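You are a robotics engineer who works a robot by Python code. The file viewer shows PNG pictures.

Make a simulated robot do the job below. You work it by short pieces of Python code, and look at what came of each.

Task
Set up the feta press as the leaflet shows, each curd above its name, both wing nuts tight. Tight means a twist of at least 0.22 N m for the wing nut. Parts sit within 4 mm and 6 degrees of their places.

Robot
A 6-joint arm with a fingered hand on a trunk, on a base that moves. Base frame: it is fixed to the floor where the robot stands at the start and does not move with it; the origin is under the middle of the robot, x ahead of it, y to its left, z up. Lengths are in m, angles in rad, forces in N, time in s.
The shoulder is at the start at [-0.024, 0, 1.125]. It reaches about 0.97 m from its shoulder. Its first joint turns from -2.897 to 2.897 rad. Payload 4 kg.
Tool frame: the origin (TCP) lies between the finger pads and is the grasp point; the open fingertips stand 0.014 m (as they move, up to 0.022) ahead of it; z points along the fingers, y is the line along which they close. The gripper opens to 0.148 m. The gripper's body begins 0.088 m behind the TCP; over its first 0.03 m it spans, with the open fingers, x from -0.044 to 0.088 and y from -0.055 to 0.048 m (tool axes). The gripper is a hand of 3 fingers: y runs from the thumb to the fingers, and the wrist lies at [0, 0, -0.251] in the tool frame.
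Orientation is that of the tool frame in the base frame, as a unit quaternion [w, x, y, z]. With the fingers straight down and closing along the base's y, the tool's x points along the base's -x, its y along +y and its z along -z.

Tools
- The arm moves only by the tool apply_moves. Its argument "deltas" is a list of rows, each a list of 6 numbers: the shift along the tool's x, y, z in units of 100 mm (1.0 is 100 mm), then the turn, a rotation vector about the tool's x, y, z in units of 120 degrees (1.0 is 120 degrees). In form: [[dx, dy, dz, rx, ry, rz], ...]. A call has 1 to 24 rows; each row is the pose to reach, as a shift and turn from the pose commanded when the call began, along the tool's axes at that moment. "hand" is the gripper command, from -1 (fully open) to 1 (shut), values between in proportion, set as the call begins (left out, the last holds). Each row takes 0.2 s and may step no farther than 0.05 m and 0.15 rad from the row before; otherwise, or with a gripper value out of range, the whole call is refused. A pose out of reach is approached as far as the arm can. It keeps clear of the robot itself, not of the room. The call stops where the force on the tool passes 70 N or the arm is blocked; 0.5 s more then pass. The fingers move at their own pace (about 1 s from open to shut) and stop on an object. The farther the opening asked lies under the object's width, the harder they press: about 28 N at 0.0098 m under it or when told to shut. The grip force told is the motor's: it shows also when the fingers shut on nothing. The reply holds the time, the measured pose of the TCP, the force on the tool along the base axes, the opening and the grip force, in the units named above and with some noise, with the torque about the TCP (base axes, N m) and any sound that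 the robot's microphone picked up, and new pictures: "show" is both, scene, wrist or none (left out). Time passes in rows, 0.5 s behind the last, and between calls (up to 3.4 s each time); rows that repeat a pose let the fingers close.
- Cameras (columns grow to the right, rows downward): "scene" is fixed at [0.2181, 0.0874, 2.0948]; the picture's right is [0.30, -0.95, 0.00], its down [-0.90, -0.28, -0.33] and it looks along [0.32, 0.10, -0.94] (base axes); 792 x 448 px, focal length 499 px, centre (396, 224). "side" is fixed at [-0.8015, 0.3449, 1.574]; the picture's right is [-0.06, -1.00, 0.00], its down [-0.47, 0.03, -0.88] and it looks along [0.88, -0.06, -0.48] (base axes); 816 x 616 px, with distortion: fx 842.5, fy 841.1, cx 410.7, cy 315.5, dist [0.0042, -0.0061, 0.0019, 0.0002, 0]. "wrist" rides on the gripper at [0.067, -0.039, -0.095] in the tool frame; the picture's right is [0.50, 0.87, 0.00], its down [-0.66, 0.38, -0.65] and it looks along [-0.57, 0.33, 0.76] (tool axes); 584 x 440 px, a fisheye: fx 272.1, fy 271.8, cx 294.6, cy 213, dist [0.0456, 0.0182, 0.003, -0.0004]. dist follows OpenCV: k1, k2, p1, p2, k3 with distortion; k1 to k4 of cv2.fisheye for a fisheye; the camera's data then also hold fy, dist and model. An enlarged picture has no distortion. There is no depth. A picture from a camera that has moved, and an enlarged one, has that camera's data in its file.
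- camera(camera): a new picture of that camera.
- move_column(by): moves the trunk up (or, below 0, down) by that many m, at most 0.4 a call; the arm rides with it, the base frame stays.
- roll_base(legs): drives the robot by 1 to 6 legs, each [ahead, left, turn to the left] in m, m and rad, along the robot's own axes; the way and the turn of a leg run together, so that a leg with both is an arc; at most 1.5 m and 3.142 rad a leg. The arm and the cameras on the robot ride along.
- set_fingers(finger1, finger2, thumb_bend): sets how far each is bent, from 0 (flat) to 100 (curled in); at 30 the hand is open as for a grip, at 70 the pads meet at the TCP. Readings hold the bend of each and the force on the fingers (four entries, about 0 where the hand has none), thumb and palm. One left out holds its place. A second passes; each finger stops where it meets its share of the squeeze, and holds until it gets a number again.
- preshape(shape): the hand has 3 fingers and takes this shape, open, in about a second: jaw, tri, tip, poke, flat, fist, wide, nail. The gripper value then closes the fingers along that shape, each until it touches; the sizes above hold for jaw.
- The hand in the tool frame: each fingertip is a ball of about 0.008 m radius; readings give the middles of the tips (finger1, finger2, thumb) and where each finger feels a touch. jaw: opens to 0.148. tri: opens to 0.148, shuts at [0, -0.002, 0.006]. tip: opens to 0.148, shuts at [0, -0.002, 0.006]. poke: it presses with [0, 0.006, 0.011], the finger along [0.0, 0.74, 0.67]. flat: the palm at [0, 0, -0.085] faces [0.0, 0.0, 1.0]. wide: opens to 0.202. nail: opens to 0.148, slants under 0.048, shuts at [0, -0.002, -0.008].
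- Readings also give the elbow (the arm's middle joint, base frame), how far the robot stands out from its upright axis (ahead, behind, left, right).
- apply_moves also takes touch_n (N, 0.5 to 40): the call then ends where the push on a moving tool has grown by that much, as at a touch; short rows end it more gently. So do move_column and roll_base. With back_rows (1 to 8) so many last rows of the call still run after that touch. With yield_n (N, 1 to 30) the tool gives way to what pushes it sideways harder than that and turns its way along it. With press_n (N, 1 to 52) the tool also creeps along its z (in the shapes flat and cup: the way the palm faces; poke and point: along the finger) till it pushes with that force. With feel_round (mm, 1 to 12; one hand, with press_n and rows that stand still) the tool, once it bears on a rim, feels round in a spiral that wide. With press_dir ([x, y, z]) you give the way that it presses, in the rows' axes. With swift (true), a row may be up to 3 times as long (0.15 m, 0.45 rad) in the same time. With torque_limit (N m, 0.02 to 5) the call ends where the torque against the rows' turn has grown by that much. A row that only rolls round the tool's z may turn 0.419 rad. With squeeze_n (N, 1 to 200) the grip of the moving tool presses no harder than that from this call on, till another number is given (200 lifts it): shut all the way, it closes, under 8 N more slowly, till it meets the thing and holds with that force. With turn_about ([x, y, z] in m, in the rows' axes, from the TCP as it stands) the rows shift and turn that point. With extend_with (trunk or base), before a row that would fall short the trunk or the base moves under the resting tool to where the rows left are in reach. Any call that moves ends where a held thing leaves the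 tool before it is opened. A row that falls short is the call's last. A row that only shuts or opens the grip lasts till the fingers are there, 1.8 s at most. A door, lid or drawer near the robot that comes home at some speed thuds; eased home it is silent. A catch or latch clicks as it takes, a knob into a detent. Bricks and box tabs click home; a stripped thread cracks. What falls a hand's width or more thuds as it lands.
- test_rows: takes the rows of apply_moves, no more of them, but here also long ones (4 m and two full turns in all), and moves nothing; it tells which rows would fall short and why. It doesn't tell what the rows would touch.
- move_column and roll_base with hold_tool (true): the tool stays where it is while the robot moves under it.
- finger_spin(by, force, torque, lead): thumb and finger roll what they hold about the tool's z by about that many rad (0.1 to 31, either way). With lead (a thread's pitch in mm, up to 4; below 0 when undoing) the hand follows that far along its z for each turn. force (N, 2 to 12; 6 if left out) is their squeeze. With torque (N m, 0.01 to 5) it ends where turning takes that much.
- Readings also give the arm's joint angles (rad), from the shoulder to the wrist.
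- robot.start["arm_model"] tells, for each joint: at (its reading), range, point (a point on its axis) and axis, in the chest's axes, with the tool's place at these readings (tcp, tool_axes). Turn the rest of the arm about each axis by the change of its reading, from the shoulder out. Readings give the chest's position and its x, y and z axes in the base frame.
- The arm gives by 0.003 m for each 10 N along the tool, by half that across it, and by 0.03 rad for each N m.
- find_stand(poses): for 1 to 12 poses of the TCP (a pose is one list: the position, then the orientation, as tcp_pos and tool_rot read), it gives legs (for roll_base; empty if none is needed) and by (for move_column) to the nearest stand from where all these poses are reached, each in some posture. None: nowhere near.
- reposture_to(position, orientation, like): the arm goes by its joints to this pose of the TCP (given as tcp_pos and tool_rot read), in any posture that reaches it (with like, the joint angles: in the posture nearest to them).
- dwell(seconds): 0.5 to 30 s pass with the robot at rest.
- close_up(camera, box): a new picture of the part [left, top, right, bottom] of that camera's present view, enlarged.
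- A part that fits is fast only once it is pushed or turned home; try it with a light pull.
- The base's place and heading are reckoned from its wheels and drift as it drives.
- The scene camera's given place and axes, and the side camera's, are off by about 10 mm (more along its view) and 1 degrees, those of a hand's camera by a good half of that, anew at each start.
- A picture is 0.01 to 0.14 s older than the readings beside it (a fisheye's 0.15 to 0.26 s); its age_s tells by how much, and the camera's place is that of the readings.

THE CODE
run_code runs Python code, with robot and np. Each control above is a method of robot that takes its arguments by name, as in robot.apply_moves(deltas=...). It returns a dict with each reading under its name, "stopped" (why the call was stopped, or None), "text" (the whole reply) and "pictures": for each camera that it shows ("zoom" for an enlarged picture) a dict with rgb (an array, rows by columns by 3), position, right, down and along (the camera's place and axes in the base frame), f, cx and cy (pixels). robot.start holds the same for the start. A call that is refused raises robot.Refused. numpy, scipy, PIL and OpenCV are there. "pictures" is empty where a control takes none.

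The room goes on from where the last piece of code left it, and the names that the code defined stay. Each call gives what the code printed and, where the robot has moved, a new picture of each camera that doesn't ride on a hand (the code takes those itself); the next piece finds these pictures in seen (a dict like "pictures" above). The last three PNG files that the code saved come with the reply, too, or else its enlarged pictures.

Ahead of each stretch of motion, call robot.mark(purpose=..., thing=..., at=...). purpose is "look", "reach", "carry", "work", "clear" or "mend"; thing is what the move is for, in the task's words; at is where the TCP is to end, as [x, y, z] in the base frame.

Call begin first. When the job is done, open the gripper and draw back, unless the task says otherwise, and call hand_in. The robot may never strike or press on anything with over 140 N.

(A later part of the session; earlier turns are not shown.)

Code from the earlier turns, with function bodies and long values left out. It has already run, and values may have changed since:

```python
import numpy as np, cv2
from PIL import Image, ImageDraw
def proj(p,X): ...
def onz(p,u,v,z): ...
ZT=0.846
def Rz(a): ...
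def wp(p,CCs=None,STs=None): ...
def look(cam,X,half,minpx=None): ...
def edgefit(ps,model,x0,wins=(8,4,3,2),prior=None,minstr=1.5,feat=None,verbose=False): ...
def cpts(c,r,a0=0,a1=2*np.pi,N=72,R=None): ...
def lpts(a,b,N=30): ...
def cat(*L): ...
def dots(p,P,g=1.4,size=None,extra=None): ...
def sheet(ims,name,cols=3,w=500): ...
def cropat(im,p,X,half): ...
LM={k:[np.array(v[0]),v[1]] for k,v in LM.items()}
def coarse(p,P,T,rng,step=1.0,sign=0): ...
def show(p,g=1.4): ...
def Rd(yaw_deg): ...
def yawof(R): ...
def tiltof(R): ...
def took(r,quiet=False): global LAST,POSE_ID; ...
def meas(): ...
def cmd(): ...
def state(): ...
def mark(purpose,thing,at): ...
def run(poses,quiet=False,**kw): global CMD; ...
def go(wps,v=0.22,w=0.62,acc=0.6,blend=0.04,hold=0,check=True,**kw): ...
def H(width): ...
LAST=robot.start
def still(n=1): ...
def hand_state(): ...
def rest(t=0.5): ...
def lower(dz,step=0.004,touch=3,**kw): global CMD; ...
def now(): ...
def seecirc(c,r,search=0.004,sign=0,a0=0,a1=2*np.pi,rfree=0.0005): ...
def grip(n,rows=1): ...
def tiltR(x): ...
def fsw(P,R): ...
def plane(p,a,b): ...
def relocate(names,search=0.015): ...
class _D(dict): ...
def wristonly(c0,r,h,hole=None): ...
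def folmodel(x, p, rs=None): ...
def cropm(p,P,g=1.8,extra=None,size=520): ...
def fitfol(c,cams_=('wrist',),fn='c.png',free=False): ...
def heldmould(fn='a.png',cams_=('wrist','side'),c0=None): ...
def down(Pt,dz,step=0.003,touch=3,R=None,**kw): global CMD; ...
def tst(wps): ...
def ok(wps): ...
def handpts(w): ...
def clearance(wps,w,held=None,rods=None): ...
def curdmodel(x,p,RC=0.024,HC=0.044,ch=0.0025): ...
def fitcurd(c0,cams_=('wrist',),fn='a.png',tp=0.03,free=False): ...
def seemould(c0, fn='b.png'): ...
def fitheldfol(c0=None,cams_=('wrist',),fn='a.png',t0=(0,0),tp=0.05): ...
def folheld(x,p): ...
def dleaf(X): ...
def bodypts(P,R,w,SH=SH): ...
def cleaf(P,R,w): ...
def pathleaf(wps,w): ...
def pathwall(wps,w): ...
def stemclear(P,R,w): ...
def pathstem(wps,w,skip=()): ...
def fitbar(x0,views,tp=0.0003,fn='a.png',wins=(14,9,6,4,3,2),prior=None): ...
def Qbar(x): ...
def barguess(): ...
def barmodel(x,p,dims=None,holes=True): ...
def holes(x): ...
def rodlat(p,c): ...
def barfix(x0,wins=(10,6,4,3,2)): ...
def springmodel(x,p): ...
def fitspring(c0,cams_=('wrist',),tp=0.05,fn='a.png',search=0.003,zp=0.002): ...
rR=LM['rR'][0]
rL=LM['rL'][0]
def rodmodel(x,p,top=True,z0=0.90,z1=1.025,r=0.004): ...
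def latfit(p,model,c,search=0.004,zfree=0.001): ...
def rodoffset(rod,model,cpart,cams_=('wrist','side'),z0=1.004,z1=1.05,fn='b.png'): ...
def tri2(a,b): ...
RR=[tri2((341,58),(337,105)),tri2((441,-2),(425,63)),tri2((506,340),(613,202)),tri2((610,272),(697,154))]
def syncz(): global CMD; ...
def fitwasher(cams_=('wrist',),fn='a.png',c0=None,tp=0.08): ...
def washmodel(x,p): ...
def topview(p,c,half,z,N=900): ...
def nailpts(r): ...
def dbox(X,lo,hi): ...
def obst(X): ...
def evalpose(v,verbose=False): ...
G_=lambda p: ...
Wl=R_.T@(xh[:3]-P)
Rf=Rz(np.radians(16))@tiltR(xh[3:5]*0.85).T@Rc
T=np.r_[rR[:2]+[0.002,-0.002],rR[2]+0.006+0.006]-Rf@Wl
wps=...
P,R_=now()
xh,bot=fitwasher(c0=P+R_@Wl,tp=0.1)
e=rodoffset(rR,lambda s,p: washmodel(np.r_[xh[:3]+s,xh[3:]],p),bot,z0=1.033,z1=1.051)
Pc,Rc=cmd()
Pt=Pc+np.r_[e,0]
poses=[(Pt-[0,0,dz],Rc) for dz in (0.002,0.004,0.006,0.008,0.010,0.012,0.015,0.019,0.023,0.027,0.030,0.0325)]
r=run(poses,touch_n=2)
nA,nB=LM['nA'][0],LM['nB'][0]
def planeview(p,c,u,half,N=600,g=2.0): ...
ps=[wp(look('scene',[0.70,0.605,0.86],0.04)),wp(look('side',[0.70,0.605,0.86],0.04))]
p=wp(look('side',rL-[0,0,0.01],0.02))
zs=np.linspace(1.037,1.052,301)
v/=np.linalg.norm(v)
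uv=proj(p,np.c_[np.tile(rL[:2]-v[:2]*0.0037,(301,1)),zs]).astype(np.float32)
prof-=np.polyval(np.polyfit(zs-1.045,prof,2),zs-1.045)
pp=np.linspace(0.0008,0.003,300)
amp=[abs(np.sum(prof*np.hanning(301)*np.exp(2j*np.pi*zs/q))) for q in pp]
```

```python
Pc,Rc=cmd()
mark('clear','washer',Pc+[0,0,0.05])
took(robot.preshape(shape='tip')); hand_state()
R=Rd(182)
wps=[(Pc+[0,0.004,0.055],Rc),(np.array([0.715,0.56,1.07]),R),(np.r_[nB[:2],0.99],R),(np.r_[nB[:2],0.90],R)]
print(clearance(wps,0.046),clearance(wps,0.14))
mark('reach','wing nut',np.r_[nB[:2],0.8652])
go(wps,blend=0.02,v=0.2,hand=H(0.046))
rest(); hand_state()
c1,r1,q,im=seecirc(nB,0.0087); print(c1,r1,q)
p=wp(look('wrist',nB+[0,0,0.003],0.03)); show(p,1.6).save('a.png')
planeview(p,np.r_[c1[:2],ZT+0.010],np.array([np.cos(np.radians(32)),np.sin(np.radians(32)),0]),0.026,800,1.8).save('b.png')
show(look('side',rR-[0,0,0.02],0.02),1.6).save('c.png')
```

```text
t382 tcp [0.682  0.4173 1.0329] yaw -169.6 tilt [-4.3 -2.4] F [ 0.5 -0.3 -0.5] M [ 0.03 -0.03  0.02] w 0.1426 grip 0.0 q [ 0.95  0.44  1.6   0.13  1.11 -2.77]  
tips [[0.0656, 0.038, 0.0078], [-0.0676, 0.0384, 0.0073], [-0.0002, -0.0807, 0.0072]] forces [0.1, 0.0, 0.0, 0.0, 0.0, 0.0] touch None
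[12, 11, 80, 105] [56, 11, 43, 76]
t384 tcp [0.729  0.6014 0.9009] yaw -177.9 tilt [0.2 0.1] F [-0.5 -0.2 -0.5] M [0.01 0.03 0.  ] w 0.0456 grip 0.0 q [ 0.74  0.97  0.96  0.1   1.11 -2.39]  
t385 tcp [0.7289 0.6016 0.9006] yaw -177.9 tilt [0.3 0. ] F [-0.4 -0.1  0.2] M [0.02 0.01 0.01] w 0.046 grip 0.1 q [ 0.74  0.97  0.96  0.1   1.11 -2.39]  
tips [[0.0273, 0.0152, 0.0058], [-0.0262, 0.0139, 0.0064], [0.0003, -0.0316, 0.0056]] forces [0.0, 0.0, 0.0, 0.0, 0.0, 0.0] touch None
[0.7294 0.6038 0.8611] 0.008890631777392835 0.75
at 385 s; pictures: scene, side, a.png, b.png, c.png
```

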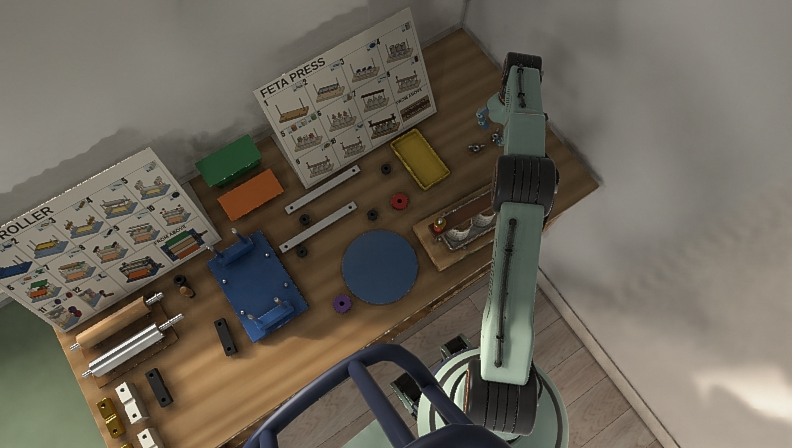

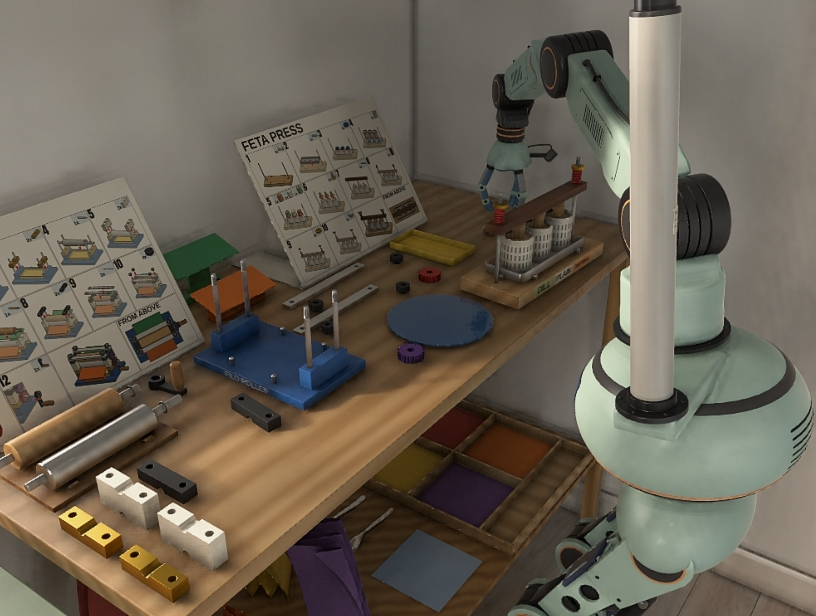

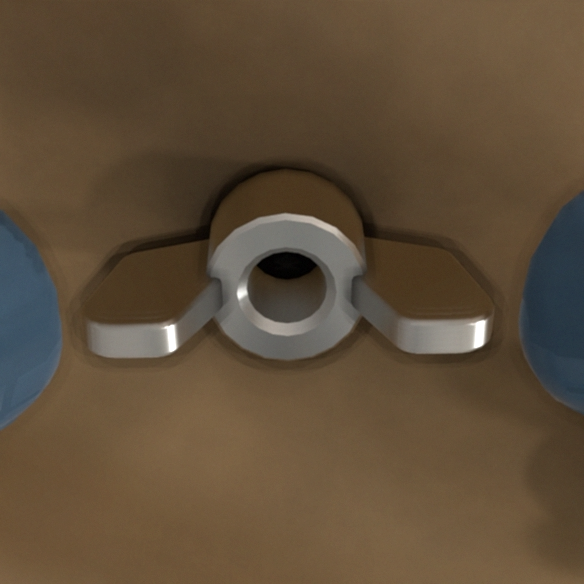

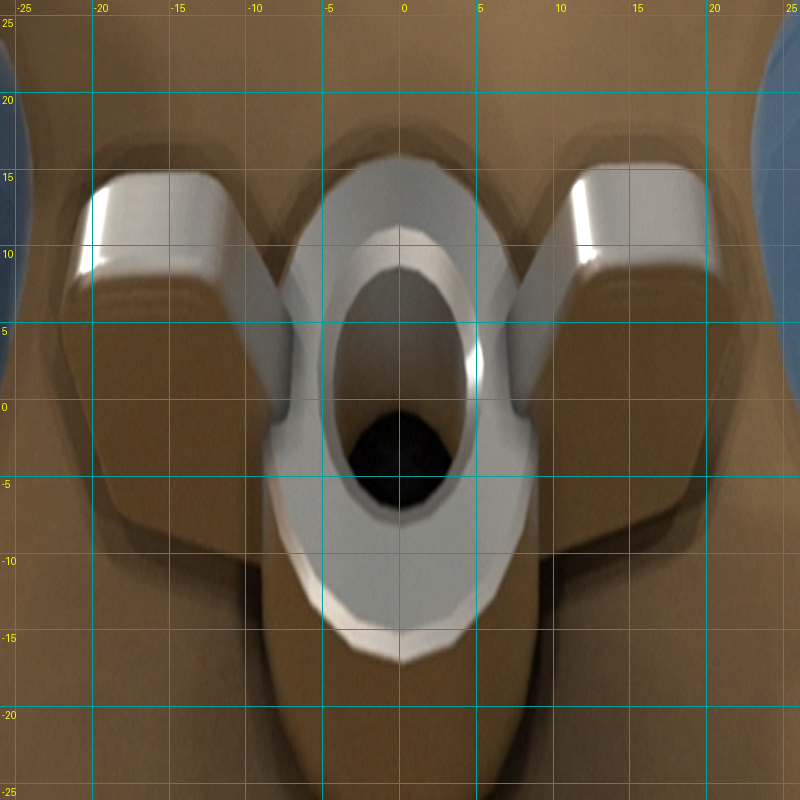

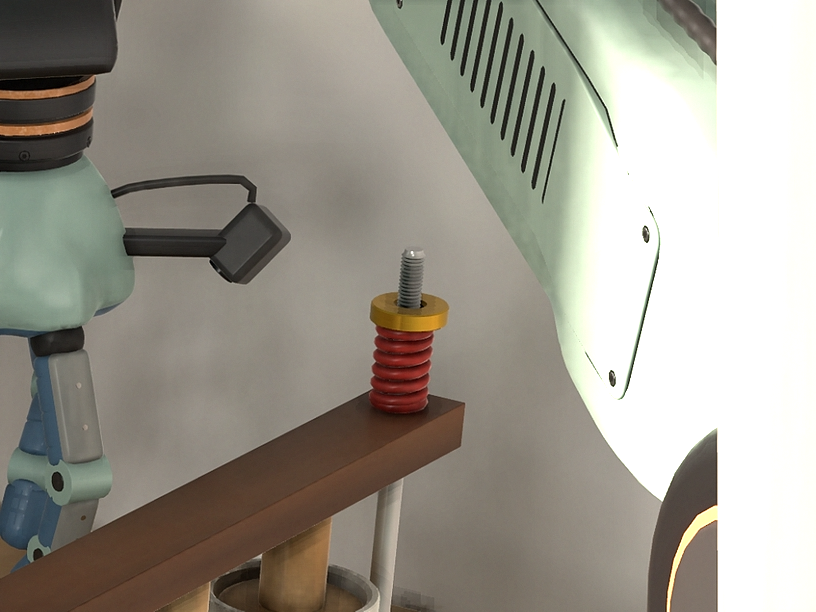

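```python
took(robot.preshape(shape='nail'))
Pc,Rc=cmd(); P,R_=now()
Pt=Pc+(np.r_[c1[:2],ZT+0.027]-P)
mark('reach','wing nut',np.r_[Pt[:2],ZT])
run([(Pc+(Pt-Pc)*t,Rc) for t in (0.1,0.3,0.6,0.85,1)],hand=H(0.041)); rest(); hand_state()
c2,r2,q,im=seecirc(c1,0.0089); P,R_=now(); print(c2,q,R_.T@(c2-P)*1e3)
show(look('wrist',c2,0.04),1.6).save('a.png')
assert q>0.5 and np.linalg.norm((c2-P)[:2])<0.004
Pc,Rc=cmd()
r=down(Pc+np.r_[(c2-P)[:2]*0.8,0],P[2]-ZT-0.001,step=0.005,touch=2); hand_state()
r=run(still(3),press_n=3); hand_state(); syncz()
show(look('wrist',c2,0.04),1.6).save('b.png')
```

```text
t386 tcp [0.7289 0.6016 0.9006] yaw -177.9 tilt [0.3 0. ] F [0.  0.  0.2] M [-0.01  0.02 -0.03] w 0.1406 grip 0.0 q [ 0.74  0.97  0.96  0.1   1.11 -2.39]  
t387 tcp [0.7298 0.6038 0.8754] yaw -177.9 tilt [0.3 0. ] F [ 0.3 -0.   0.3] M [-0.02 -0.02  0.  ] w 0.066 grip 0.1 q [ 0.73  1.01  0.95  0.1   1.08 -2.39]  
t388 tcp [0.7298 0.6037 0.8755] yaw -177.9 tilt [0.3 0. ] F [ 0.7 -0.6 -0.4] M [ 0.   -0.04 -0.02] w 0.045 grip 0.0 q [ 0.73  1.01  0.96  0.1   1.08 -2.39]  
tips [[0.0233, 0.0143, -0.0092], [-0.0233, 0.0142, -0.0078], [0.0001, -0.0329, -0.0035]] forces [0.1, 0.0, 0.0, 0.0, 0.0, 0.0] touch None
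[0.7292 0.6019 0.8611] 0.7222222222222222 [ 1.8864  0.463  15.1859]
t390 tcp [0.7298 0.6024 0.8508] yaw -177.9 tilt [0.3 0. ] F [ 0.6  0.5 -0.6] M [ 0.03 -0.   -0.02] w 0.0394 grip 0.0 q [ 0.73  1.05  0.96  0.1   1.03 -2.39]  
tips [[0.0248, 0.014, -0.0093], [-0.024, 0.0136, -0.0085], [0.0002, -0.0292, -0.0081]] forces [0.0, 0.0, 0.1, 0.0, 0.0, 0.0] touch None
t390 tcp [0.7298 0.6025 0.8505] yaw -177.9 tilt [0.2 0.2] F [-1.4 -0.9  3.4] M [0.01 0.01 0.01] w 0.0407 grip 0.1 q [ 0.73  1.05  0.96  0.1   1.03 -2.39]  
tips [[0.0249, 0.0138, -0.0079], [-0.024, 0.0136, -0.0085], [0.0002, -0.0292, -0.0081]] forces [1.0, 1.7, 0.1, 0.0, 0.5, 0.1] touch [[0.0207, 0.0118, 0.0008], [-0.0202, 0.013, 0.0002], [0.0003, -0.0294, -0.0001]]
at 391 s; pictures: scene, side, a.png, b.png
```

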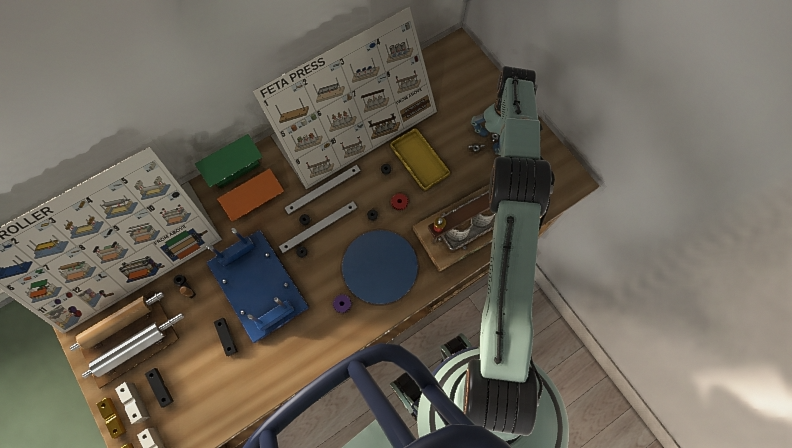

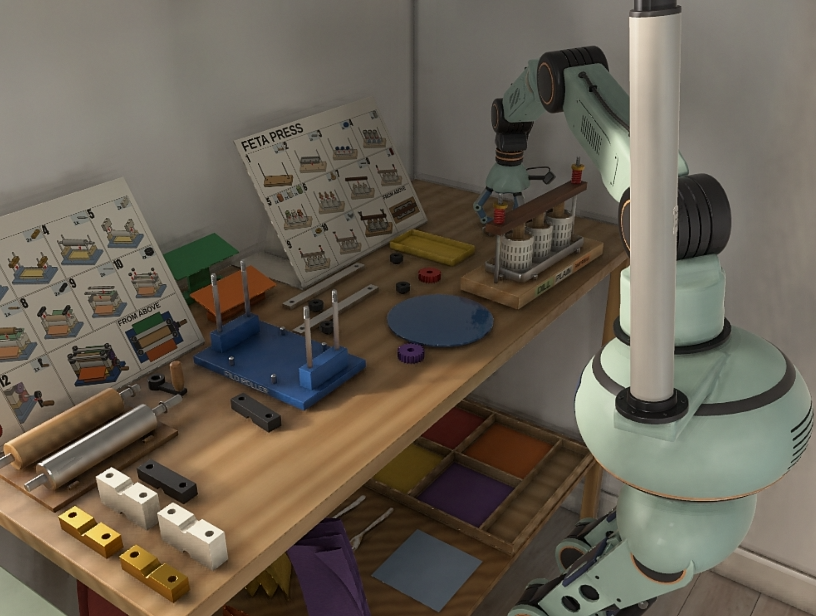

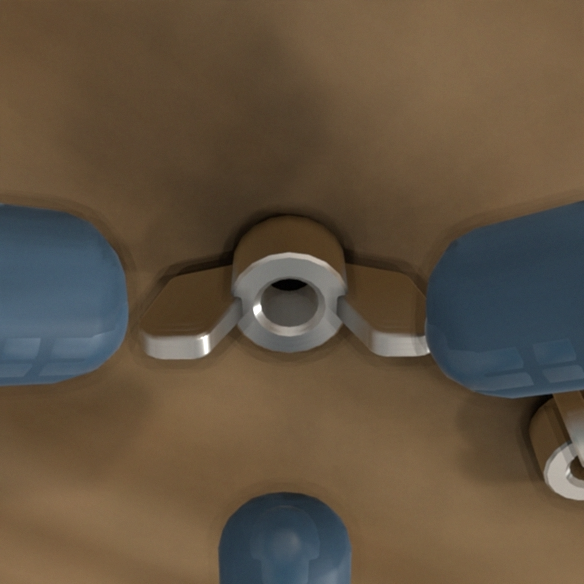

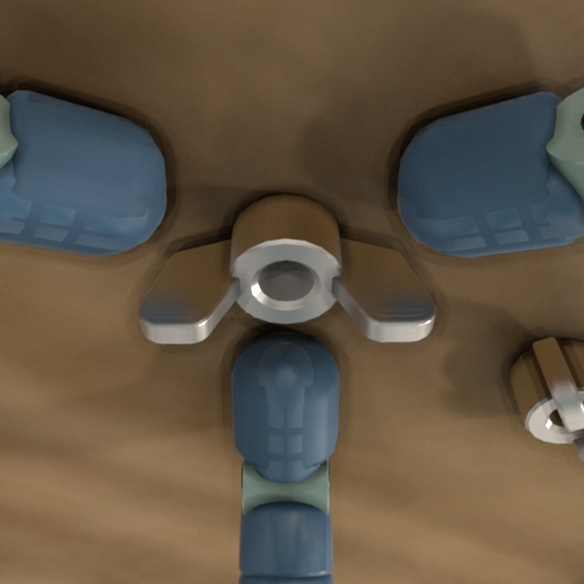

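```python
r=run(still(7),press_n=2,hand=1,squeeze_n=8); hand_state(); syncz()
rest(); hand_state(); print(LAST['bend'])
show(look('wrist',now()[0]+[0,0,0.01],0.03),1.6).save('b.png')
```

```text
t392 tcp [0.7285 0.6019 0.8492] yaw -177.9 tilt [0.3 0. ] F [-0.4  0.2  0.1] M [-0.01  0.    0.  ] w 0.0149 grip 8.6 q [ 0.73  1.05  0.96  0.1   1.03 -2.39]  
tips [[0.0122, 0.0055, -0.0093], [-0.0127, 0.0073, -0.0085], [-0.0004, -0.0148, -0.0097]] forces [6.6, 7.1, 0.0, 0.0, 4.8, 0.1] touch [[0.0074, 0.0039, -0.0093], [-0.0098, 0.0039, -0.0096], [-0.0005, -0.0089, -0.0091]]
t393 tcp [0.7287 0.6018 0.8495] yaw -177.9 tilt [0.3 0. ] F [-0.7  0.1 -0.1] M [ 0.03 -0.   -0.04] w 0.0147 grip 8.4 q [ 0.73  1.05  0.96  0.1   1.03 -2.39]  
tips [[0.0122, 0.0055, -0.0093], [-0.0133, 0.0066, -0.0074], [0.0001, -0.0139, -0.0084]] forces [6.7, 7.6, 0.0, 0.0, 4.8, 0.0] touch [[0.0071, 0.004, -0.0089], [-0.0085, 0.0046, -0.0077], [-0.0006, -0.0102, -0.009]]
[72.0, 72.0, 60.0]
at 393 s; pictures: scene, side, b.png
```

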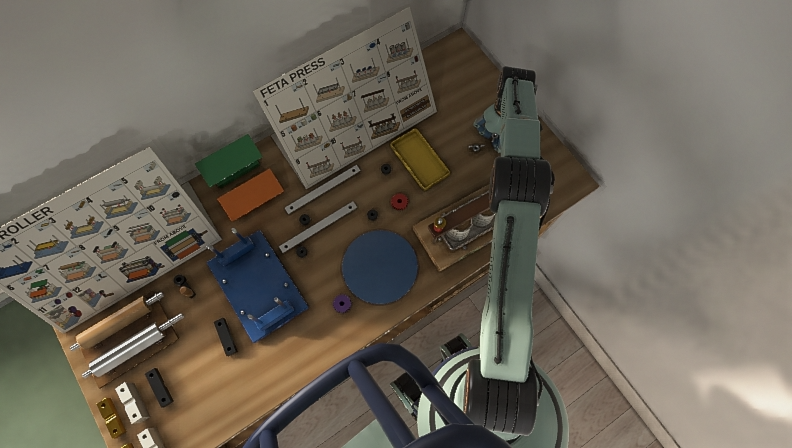

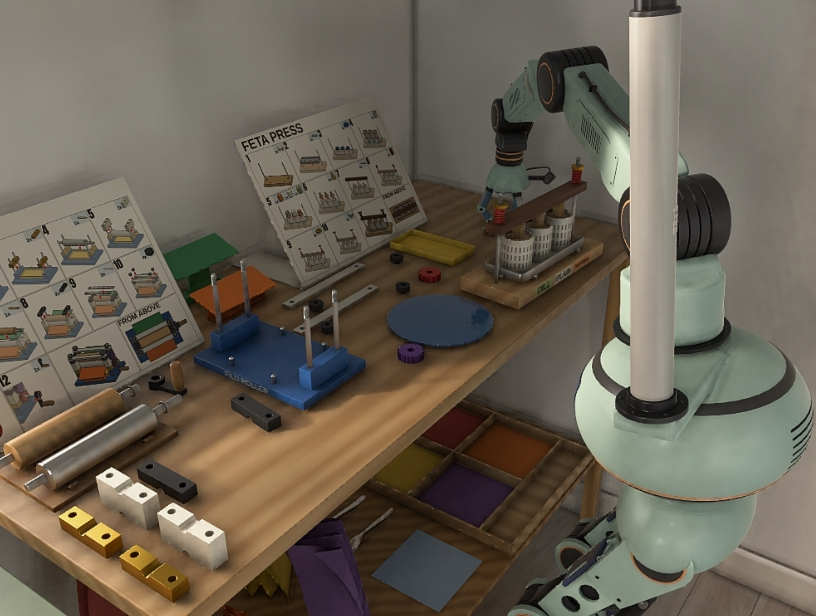

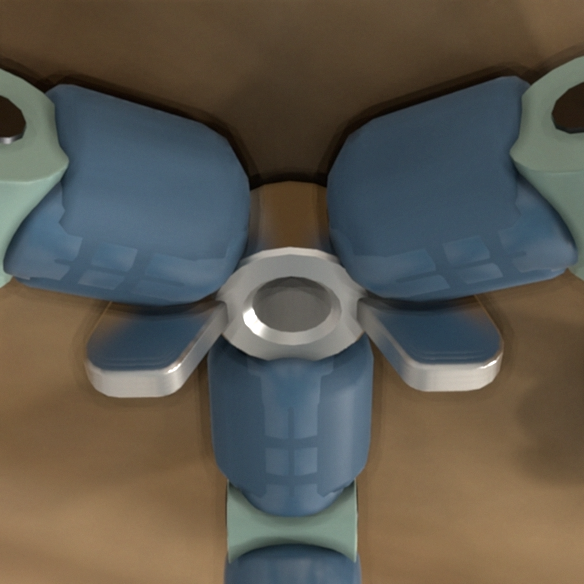

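```python
HN=0.0115
def nutmodel(x,p,side=False):
    """x: hub top centre, tilt(2), wing angle"""
    Q=tiltR(x[3:5])@Rz(x[5]); u,v,z=Q.T; c=x[:3]
    w=Q.T@(p['position']-c); a=np.arctan2(w[1],w[0]); b=np.arccos(min(.95,0.009/np.hypot(w[0],w[1])))
    L=[cpts(c,0.0052,N=36,R=Q),cpts(c,0.0083,0.35,np.pi-0.35,20,Q),cpts(c,0.0083,np.pi+0.35,2*np.pi-0.35,20,Q),cpts(c-z*(HN-0.0006),0.009,a-0.55,a+0.55,20,Q)]
    for su in (-1,1):
        for sv in (-1,1): L.append(lpts(c+su*u*0.0130+sv*v*0.00185+z*0.0102,c+su*u*0.0190+sv*v*0.00185+z*0.0102,10))
        L.append(lpts(c+su*u*0.0213-v*0.0013+z*0.008,c+su*u*0.0213+v*0.0013+z*0.008,5))
    return cat(*L)
def fitnut(x0,cams_=('wrist',),fn='a.png',tp=0.05,search=0.002,zp=0.002):
    c0=x0[:3]; ps=[wp(look(cm,np.array(c0),0.026,minpx=30 if cm=='wrist' else None)) for cm in cams_]
    x0=np.array(x0,float); p=ps[0]; ppm=p['f']/np.linalg.norm(np.array(c0)-p['position']); sh,_=coarse(p,*nutmodel(x0,p),search*ppm,max(1,search*ppm/15))
    x0[:3]=onz(p,*(proj(p,c0)+sh),c0[2])
    x,inf=edgefit(ps,nutmodel,x0,wins=(8,5,4,3,2),prior=[.004,.004,zp,tp,tp,0.1],minstr=0.8)
    sheet([cropat(dots(p,nutmodel(x,p)[0],1.5),p,x[:3],0.026) for p in ps],fn,3,520)
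    bot=x[:3]-HN*tiltR(x[3:5])[:,2]; P,R=now()
    print('nut top',x[:3],'tilt',np.degrees(x[3:5]),'wings',np.degrees(x[5]),'bottom',bot,'inl %.2f'%inf['inl'],'in tool',R.T@(x[:3]-P)*1e3); return x,bot
P,R_=now(); x0,b0=fitnut(np.r_[P[:2],ZT+HN,0,0,np.radians(32)],tp=0.001,fn='c.png'); Nl=R_.T@(x0[:3]-P); wa=np.degrees(x0[5])-yawof(R_)
Pc,Rc=cmd(); R=Rd(199)
T=np.r_[rR[:2]+[0.0005,-0.002],rR[2]+0.006+HN]-R@Nl
mark('carry','wing nut',T-[0,0,0.008])
wps=[(Pc+[0,0,0.05],Rc),(np.array([0.715,0.56,1.03]),Rd(190)),(np.array([0.69,0.47,1.085]),R),(np.r_[T[:2],1.085],R),(T,R)]
print(clearance(wps,0.02))
go(wps,blend=0.02,v=0.18,acc=0.4)
rest(); hand_state()
P,R_=now(); xh,bot=fitnut(np.r_[P+R_@Nl,0,0,np.radians(yawof(R_)+wa)])
show(look('side',rR+[0,0,0.005],0.02),1.6).save('b.png')
```

```text
nut top [0.7287 0.6042 0.861 ] tilt [1.6609 0.6979] wings 33.10939078340036 bottom [0.7286 0.6045 0.8495] inl 0.59 in tool [ -1.7596   1.0331 -11.6575]
[108, 66, 22, 11, 0]
t396 tcp [0.6858 0.423  1.0591] yaw -160.8 tilt [-0.1  0.1] F [ 0.6 -0.1 -1.1] M [-0.01  0.03 -0.02] w 0.0143 grip 8.2 q [ 0.94  0.38  1.62  0.12  1.07 -2.91]  
t396 tcp [0.6859 0.423  1.0592] yaw -160.8 tilt [-0.1  0.1] F [-0.4 -0.  -0.2] M [ 0.    0.04 -0.05] w 0.0142 grip 7.3 q [ 0.94  0.38  1.62  0.12  1.07 -2.91]  
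tips [[0.0126, 0.0072, -0.0086], [-0.0125, 0.0086, -0.0098], [0.0001, -0.0139, -0.0084]] forces [7.0, 8.2, 0.0, 0.0, 4.8, 0.1] touch [[0.0078, 0.0053, -0.0093], [-0.0083, 0.0052, -0.0091], [-0.001, -0.0089, -0.0081]]
nut top [0.6883 0.4237 1.0741] tilt [-0.3625  4.098 ] wings 54.13693695503683 bottom [0.6875 0.4236 1.0626] inl 0.62 in tool [  0.176   -0.1041 -13.5032]
at 396 s; pictures: scene, side, c.png, a.png, b.png
```

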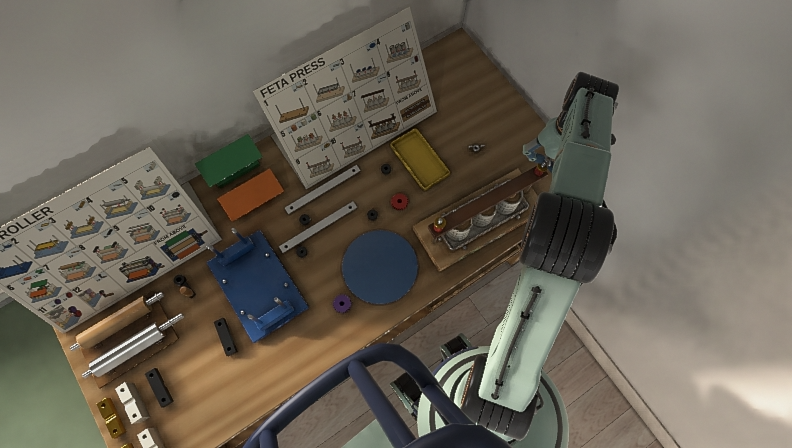

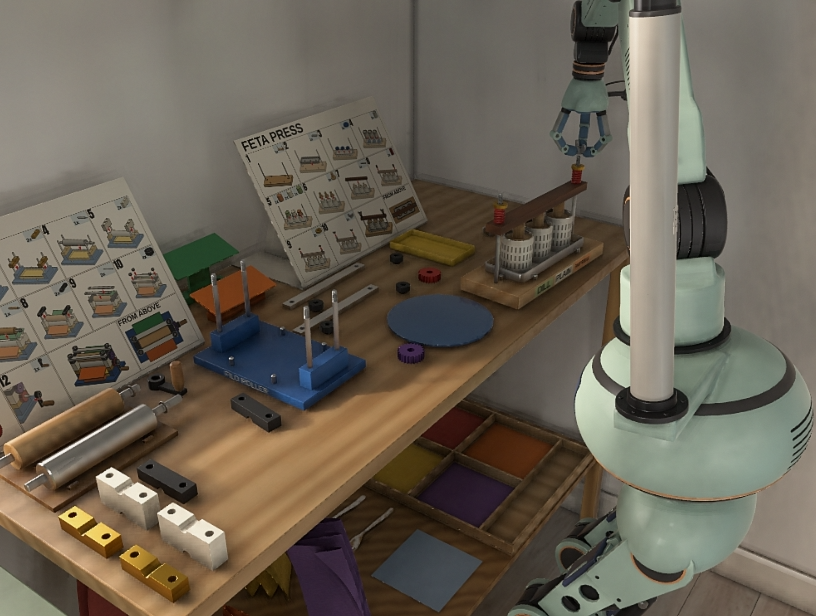

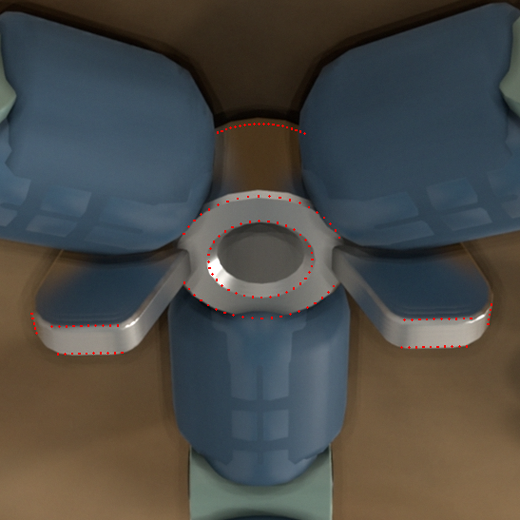

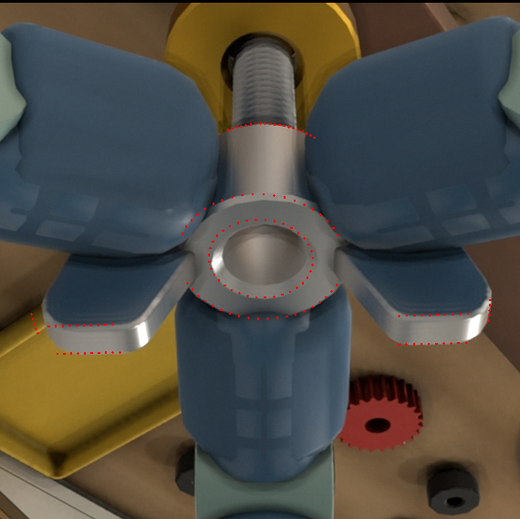

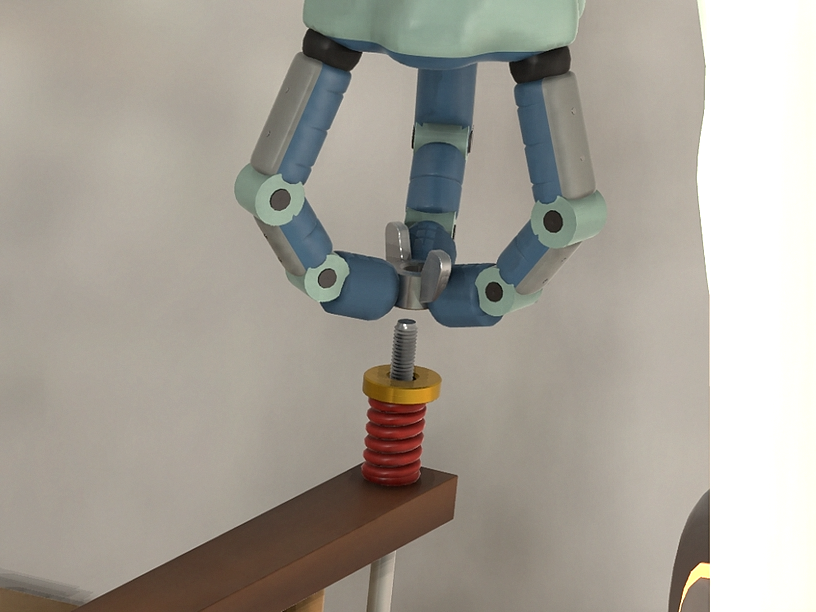

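```python
def nutmodel(x,p,dims=None):
    hn,rt,ri,hw,tw,rw=dims if dims is not None else NUT
    Q=tiltR(x[3:5])@Rz(x[5]); u,v,z=Q.T; c=x[:3]
    w=Q.T@(p['position']-c); a=np.arctan2(w[1],w[0]); b=np.arccos(min(.95,0.009/np.hypot(w[0],w[1])))
    if 'sv' not in p: p['sv']=np.sign(w[1])
    L=[cpts(c,ri,N=36,R=Q),cpts(c,rt,0.35,np.pi-0.35,20,Q),cpts(c,rt,np.pi+0.35,2*np.pi-0.35,20,Q),cpts(c-z*(hn-0.0006),0.009,a-0.5,a+0.5,24,Q)]
    for su in (-1,1):
        for sv in (-1,1): L.append(lpts(c+su*u*0.0135+sv*v*tw+z*hw,c+su*u*0.0185+sv*v*tw+z*hw,12))
        L.append(lpts(c+su*u*rw+p['sv']*v*tw+z*(hw-0.0045),c+su*u*(rw-0.002)+p['sv']*v*tw+z*(hw-0.012),12))
        L.append(lpts(c+su*u*0.0078+p['sv']*v*tw+z*0.0015,c+su*u*0.0113+p['sv']*v*tw+z*(hw-0.002),12))
    return cat(*L)
NUT=(0.012,0.0085,0.0052,0.010,0.0018,0.0215)
ps=[wp(look('wrist',xh[:3],0.026)),wp(look('side',xh[:3],0.012))]
m=lambda y,p: nutmodel(np.r_[y[:3]+(y[12:15] if p['cam']=='side' else 0),y[3:6]],p,y[6:12])
y0=np.r_[xh[:3],0,0,xh[5],NUT,0,0,0]
sh,_=coarse(ps[1],*m(y0,ps[1]),14,1); y0[12:15]=onz(ps[1],*(proj(ps[1],xh[:3])+[sh[0],0]),xh[2])-xh[:3]
y,inf=edgefit(ps,m,y0,wins=(10,7,5,4,3,2),prior=[.003,.003,.002,.05,.05,.1,.0005,.0004,.0003,.0007,.0003,.0007,.002,.002,.002],minstr=0.6)
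print(y[:3],np.degrees(y[3:6]),y[6:12]*1e3,y[12:]*1e3,inf['inl'])
sheet([cropat(dots(p,m(y,p)[0][::2],1.6),p,y[:3],0.026).resize((780,780),Image.LANCZOS) for p in ps],'a.png',2,780)
cropat(show(ps[1],1.8),ps[1],y[:3]-[0,0,0.008],0.024).resize((780,780),Image.LANCZOS).save('b.png')
```

```text
[0.6852 0.4259 1.0706] [-2.3089  0.307  53.6617] [12.6424  8.757   5.5726  9.7854  2.2218 21.762 ] [-1.6671 -2.7919  2.744 ] 0.6658163265306123
at 396 s; pictures: a.png, b.png
```

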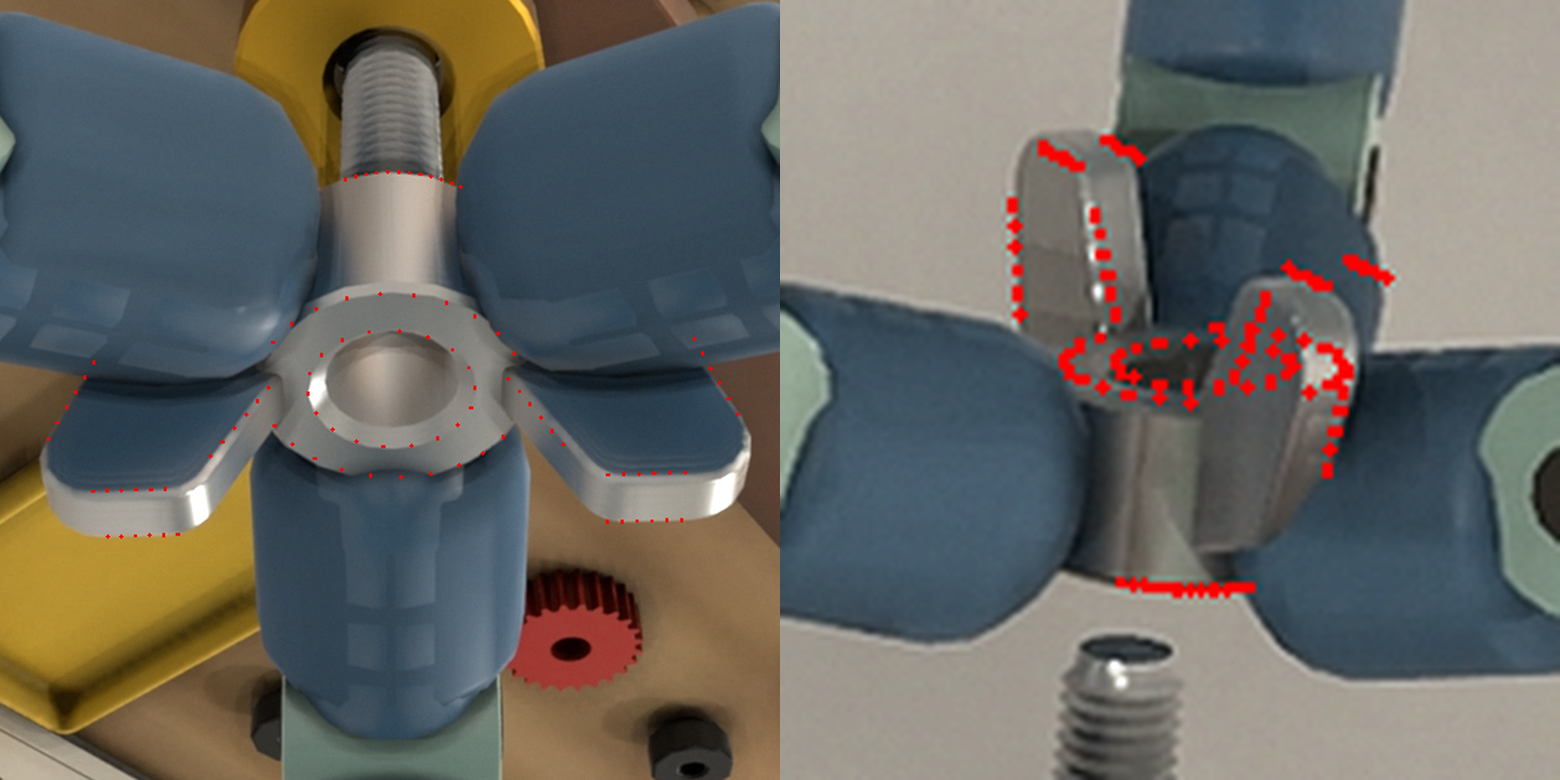

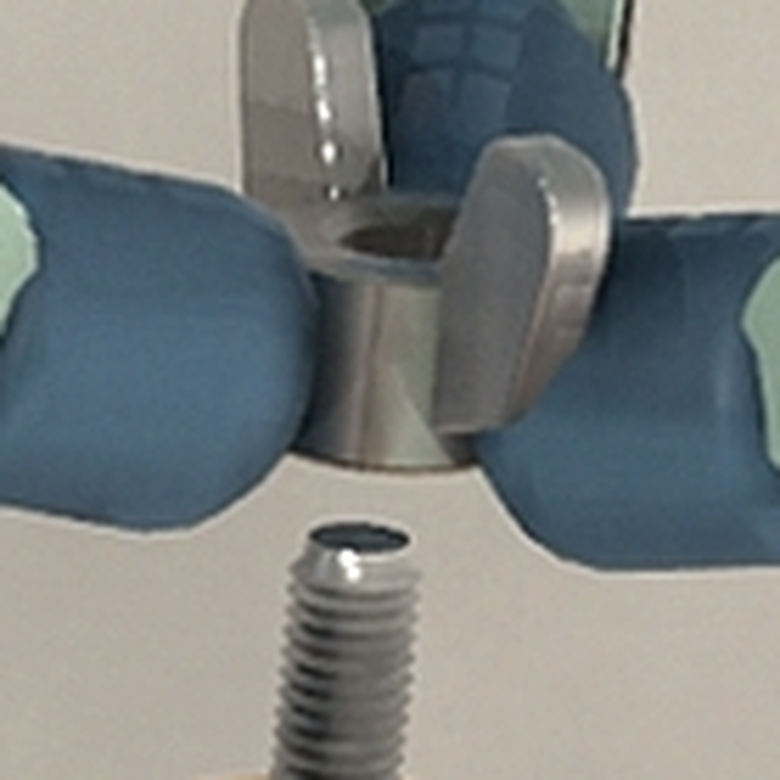

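```python
NUT=(0.012,0.0084,0.0053,0.0095,0.0021,0.0211); HN=0.012
P,R_=now(); xh,bot=fitnut(np.r_[P+R_@[-0.001,0.0005,-0.0122],0,0,np.radians(53.6)],tp=0.02,fn='c.png')
p=wp(look('wrist',np.r_[rR[:2],1.05],0.04)); yr,n,q1,p1=latfit(p,lambda s,p: rodmodel(rR[:2]+s[:2],p,z0=1.038,z1=1.051,r=0.0038),np.r_[rR[:2],1.045],zfree=0.0001)
bw=n[:2]@(rR[:2]-bot[:2])+yr[0]; print(n,yr,q1,bw)
e=np.linalg.solve(np.array([n[:2],[-0.3936,0.9193]]),[bw,0.0018]); print(e)
assert np.linalg.norm(e)<0.0035
Pc,Rc=cmd()
run([(Pc+np.r_[e,-0.002],Rc),(Pc+np.r_[e,-0.004],Rc)]); rest()
def axisview(rod,zc=1.062,fn='a.png'):
    ims=[]
    for cm in ('wrist','side'):
        p=wp(look(cm,np.r_[rod[:2],zc],0.026 if cm=='wrist' else 0.012))
        yr,n,q1,p1=latfit(p,lambda s,p: rodmodel(rod[:2]+s[:2],p,z0=1.038,z1=1.050,r=0.0038),np.r_[rod[:2],1.044],zfree=0.0001)
        v=np.cross([0,0,1.],n); c=np.r_[rod[:2],zc]+n*yr[0]
        ims.append(planeview(p,c,-n,0.026,780,1.7)); print(cm,'n',n[:2],'rod',yr[0]*1e3,q1)
    sheet(ims,fn,2,780)
axisview(rR)
```

```text
nut top [0.687  0.4242 1.0731] tilt [ 0.654 -0.87 ] wings 49.927355199873645 bottom [0.6872 0.4244 1.0611] inl 0.83 in tool [ -0.7974   0.8836 -12.5145]
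[-0.6444 -0.7647  0.    ] [-0.0005  0.    ] 0.675 -1.434231165403589e-05
[-0.0015  0.0013]
t397 tcp [0.6839 0.4246 1.0558] yaw -160.8 tilt [-0.1  0.1] F [0.1 0.3 0.6] M [-0.01  0.    0.  ] w 0.0142 grip 8.0 q [ 0.94  0.38  1.62  0.12  1.06 -2.9 ]  
t398 tcp [0.6839 0.4247 1.0558] yaw -160.8 tilt [-0.1  0.1] F [-0.1  1.1  0.4] M [ 0.01 -0.03 -0.01] w 0.0142 grip 8.0 q [ 0.94  0.38  1.62  0.12  1.06 -2.9 ]  
wrist n [-0.6375 -0.7705] rod -1.0413081790062444 0.725
side n [-0.3936  0.9193] rod 0.013035921180358791 0.9375
at 398 s; pictures: scene, side, c.png, a.png
```

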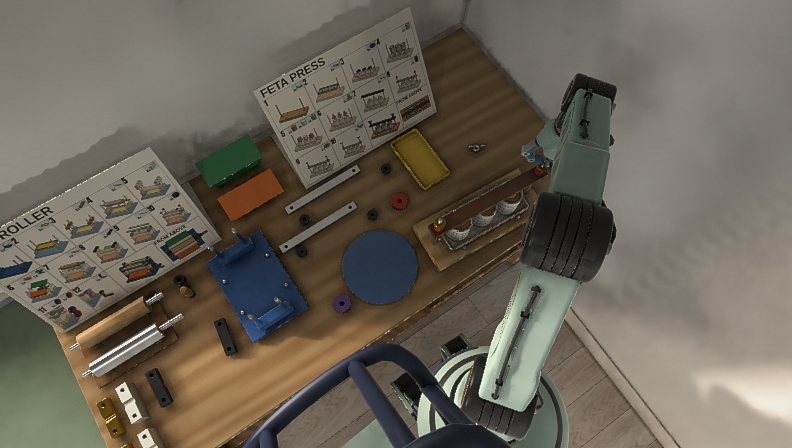

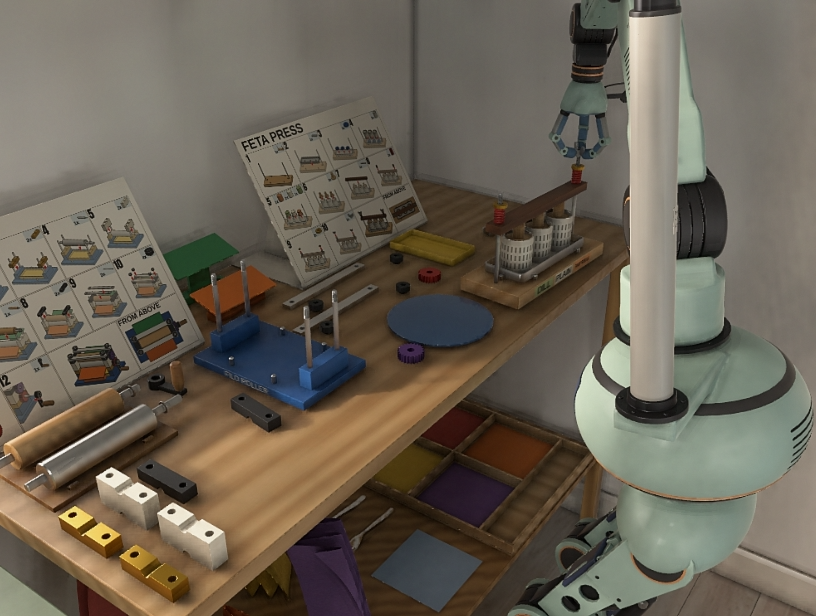

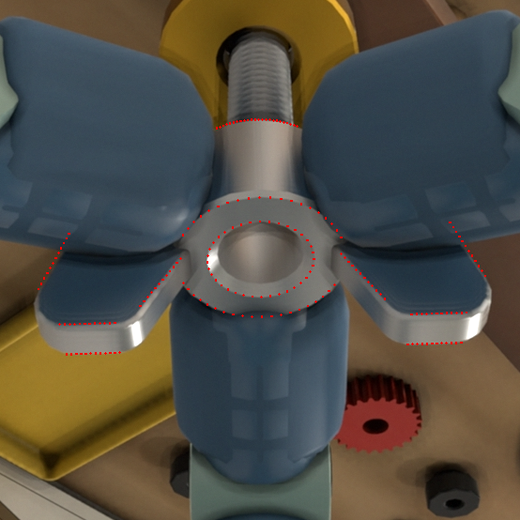

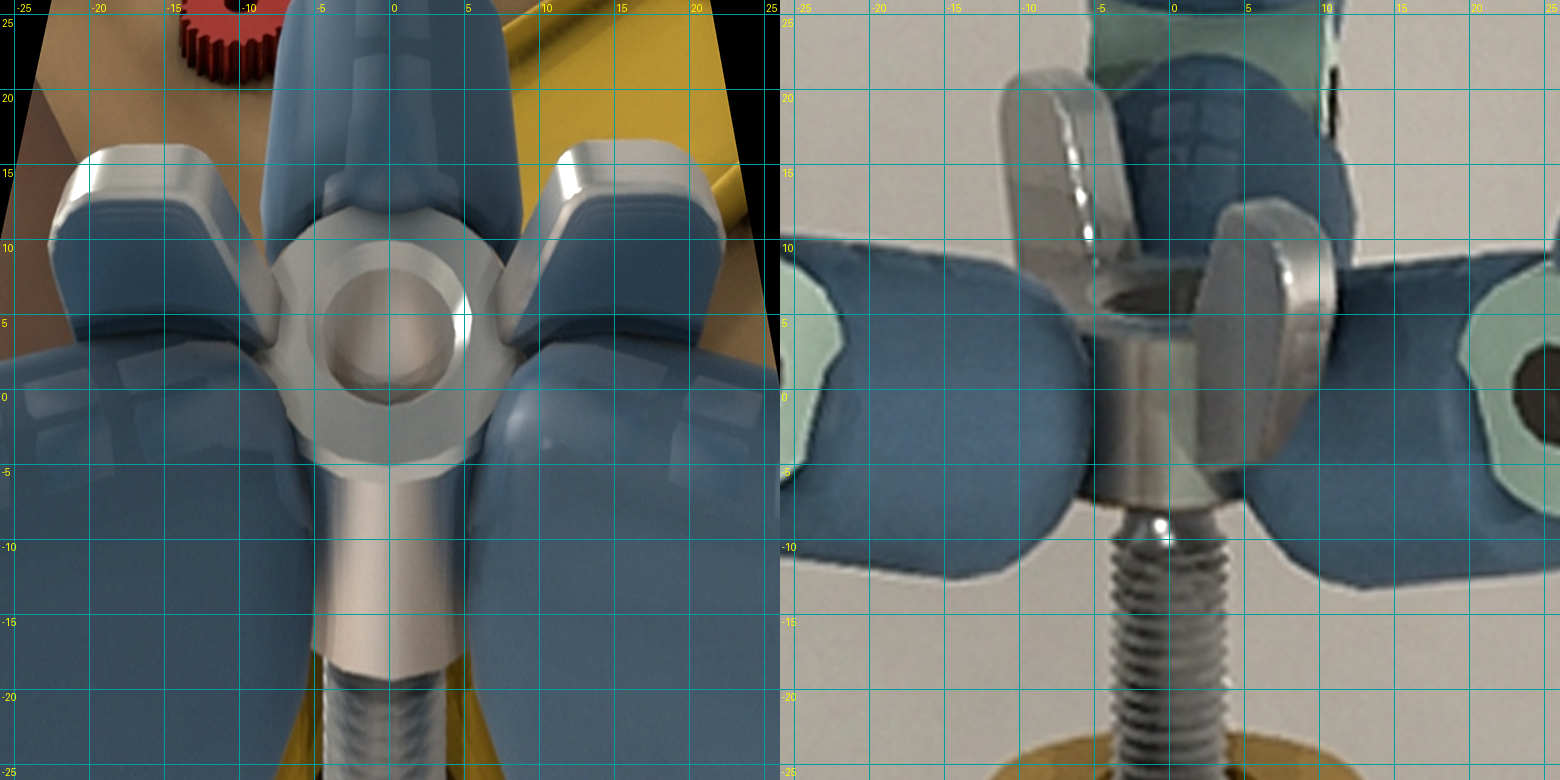

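```python
import inspect
print(cmd()[0], meas()[0])
mark('carry','wing nut',np.r_[rR[:2],1.052])
r=lower(0.007,step=0.002,touch=3)
print(r['stopped']); state(); hand_state()
r=rest(0.5); print(r['text'])
axisview(rR,1.058)
```

```text
[0.6842 0.4247 1.0561] [0.6839 0.4247 1.0558]
t399 tcp [0.6855 0.4239 1.0503] yaw -160.8 tilt [-0.1  0.1] F [0.4 0.8 0. ] M [0.04 0.02 0.  ] w 0.0142 grip 7.8 q [ 0.94  0.39  1.63  0.13  1.05 -2.91]  
  went down 7.0 mm
None
t399 tcp [0.6855 0.4239 1.0503] yaw -160.8 tilt [-0.1  0.1] F [0.4 0.8 0. ] M [0.04 0.02 0.  ] w 0.0142 grip 7.8 q [ 0.94  0.39  1.63  0.13  1.05 -2.91]  
tips [[0.0126, 0.0072, -0.0086], [-0.0125, 0.0086, -0.0098], [0.0001, -0.0139, -0.0084]] forces [7.1, 8.3, 0.0, 0.0, 4.8, 0.0] touch [[0.006, 0.0046, -0.0093], [-0.0076, 0.005, -0.0083], [-0.0012, -0.0088, -0.0093]]
t399 tcp [0.6855 0.4238 1.0503] yaw -160.8 tilt [-0.1  0.1] F [ 0.8  0.7 -0.7] M [-0.01 -0.01  0.01] w 0.0142 grip 8.3 q [ 0.94  0.39  1.63  0.13  1.05 -2.91]  
t: 399.3
tcp_pos: [0.8007, -0.1053, 1.0503]
tool_rot: [0.001, -0.569, 0.822, 0.001]
wrist_force: [1.1, 0.0, -0.7]
mean force: [0.02, 0.09, -0.36]
moment: [-0.01, 0.0, 0.01]
width: 0.0142
finger_force: 8.3
shape: nail
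bend: [72.0, 72.0, 60.0]
finger forces: [7.1, 8.1, 0.0, 0.0, 4.8, 0.0]
fingertips: [[0.0126, 0.0072, -0.0086], [-0.0125, 0.0086, -0.0098], [0.0001, -0.0139, -0.0084]]
touch: [[0.0075, 0.0055, -0.0086], [-0.0079, 0.0047, -0.0085], [-0.0005, -0.0092, -0.0086]]
joint angles: [0.937, 0.387, 0.0, 1.634, 0.126, 1.047, -2.906]
elbow: [0.4868, -0.0712, 1.4403]
trunk travel left (down, up): [-0.275, 0.042]
robot x, y, heading: [0.298, -0.0732, 0.872]
stands out: [0.356, 0.278, 0.333, 0.491]
chest position: [0.2621, -0.1157, 1.1291]
chest axes: [[0.638, 0.7586, -0.1322], [-0.7653, 0.6437, 0.0], [0.0851, 0.1012, 0.9912]]
wrist n [-0.647  -0.7625] rod -0.17935918581360766 0.825
side n [-0.3936  0.9193] rod -0.06776800499378846 0.8625
at 399 s; pictures: scene, side, a.png
```

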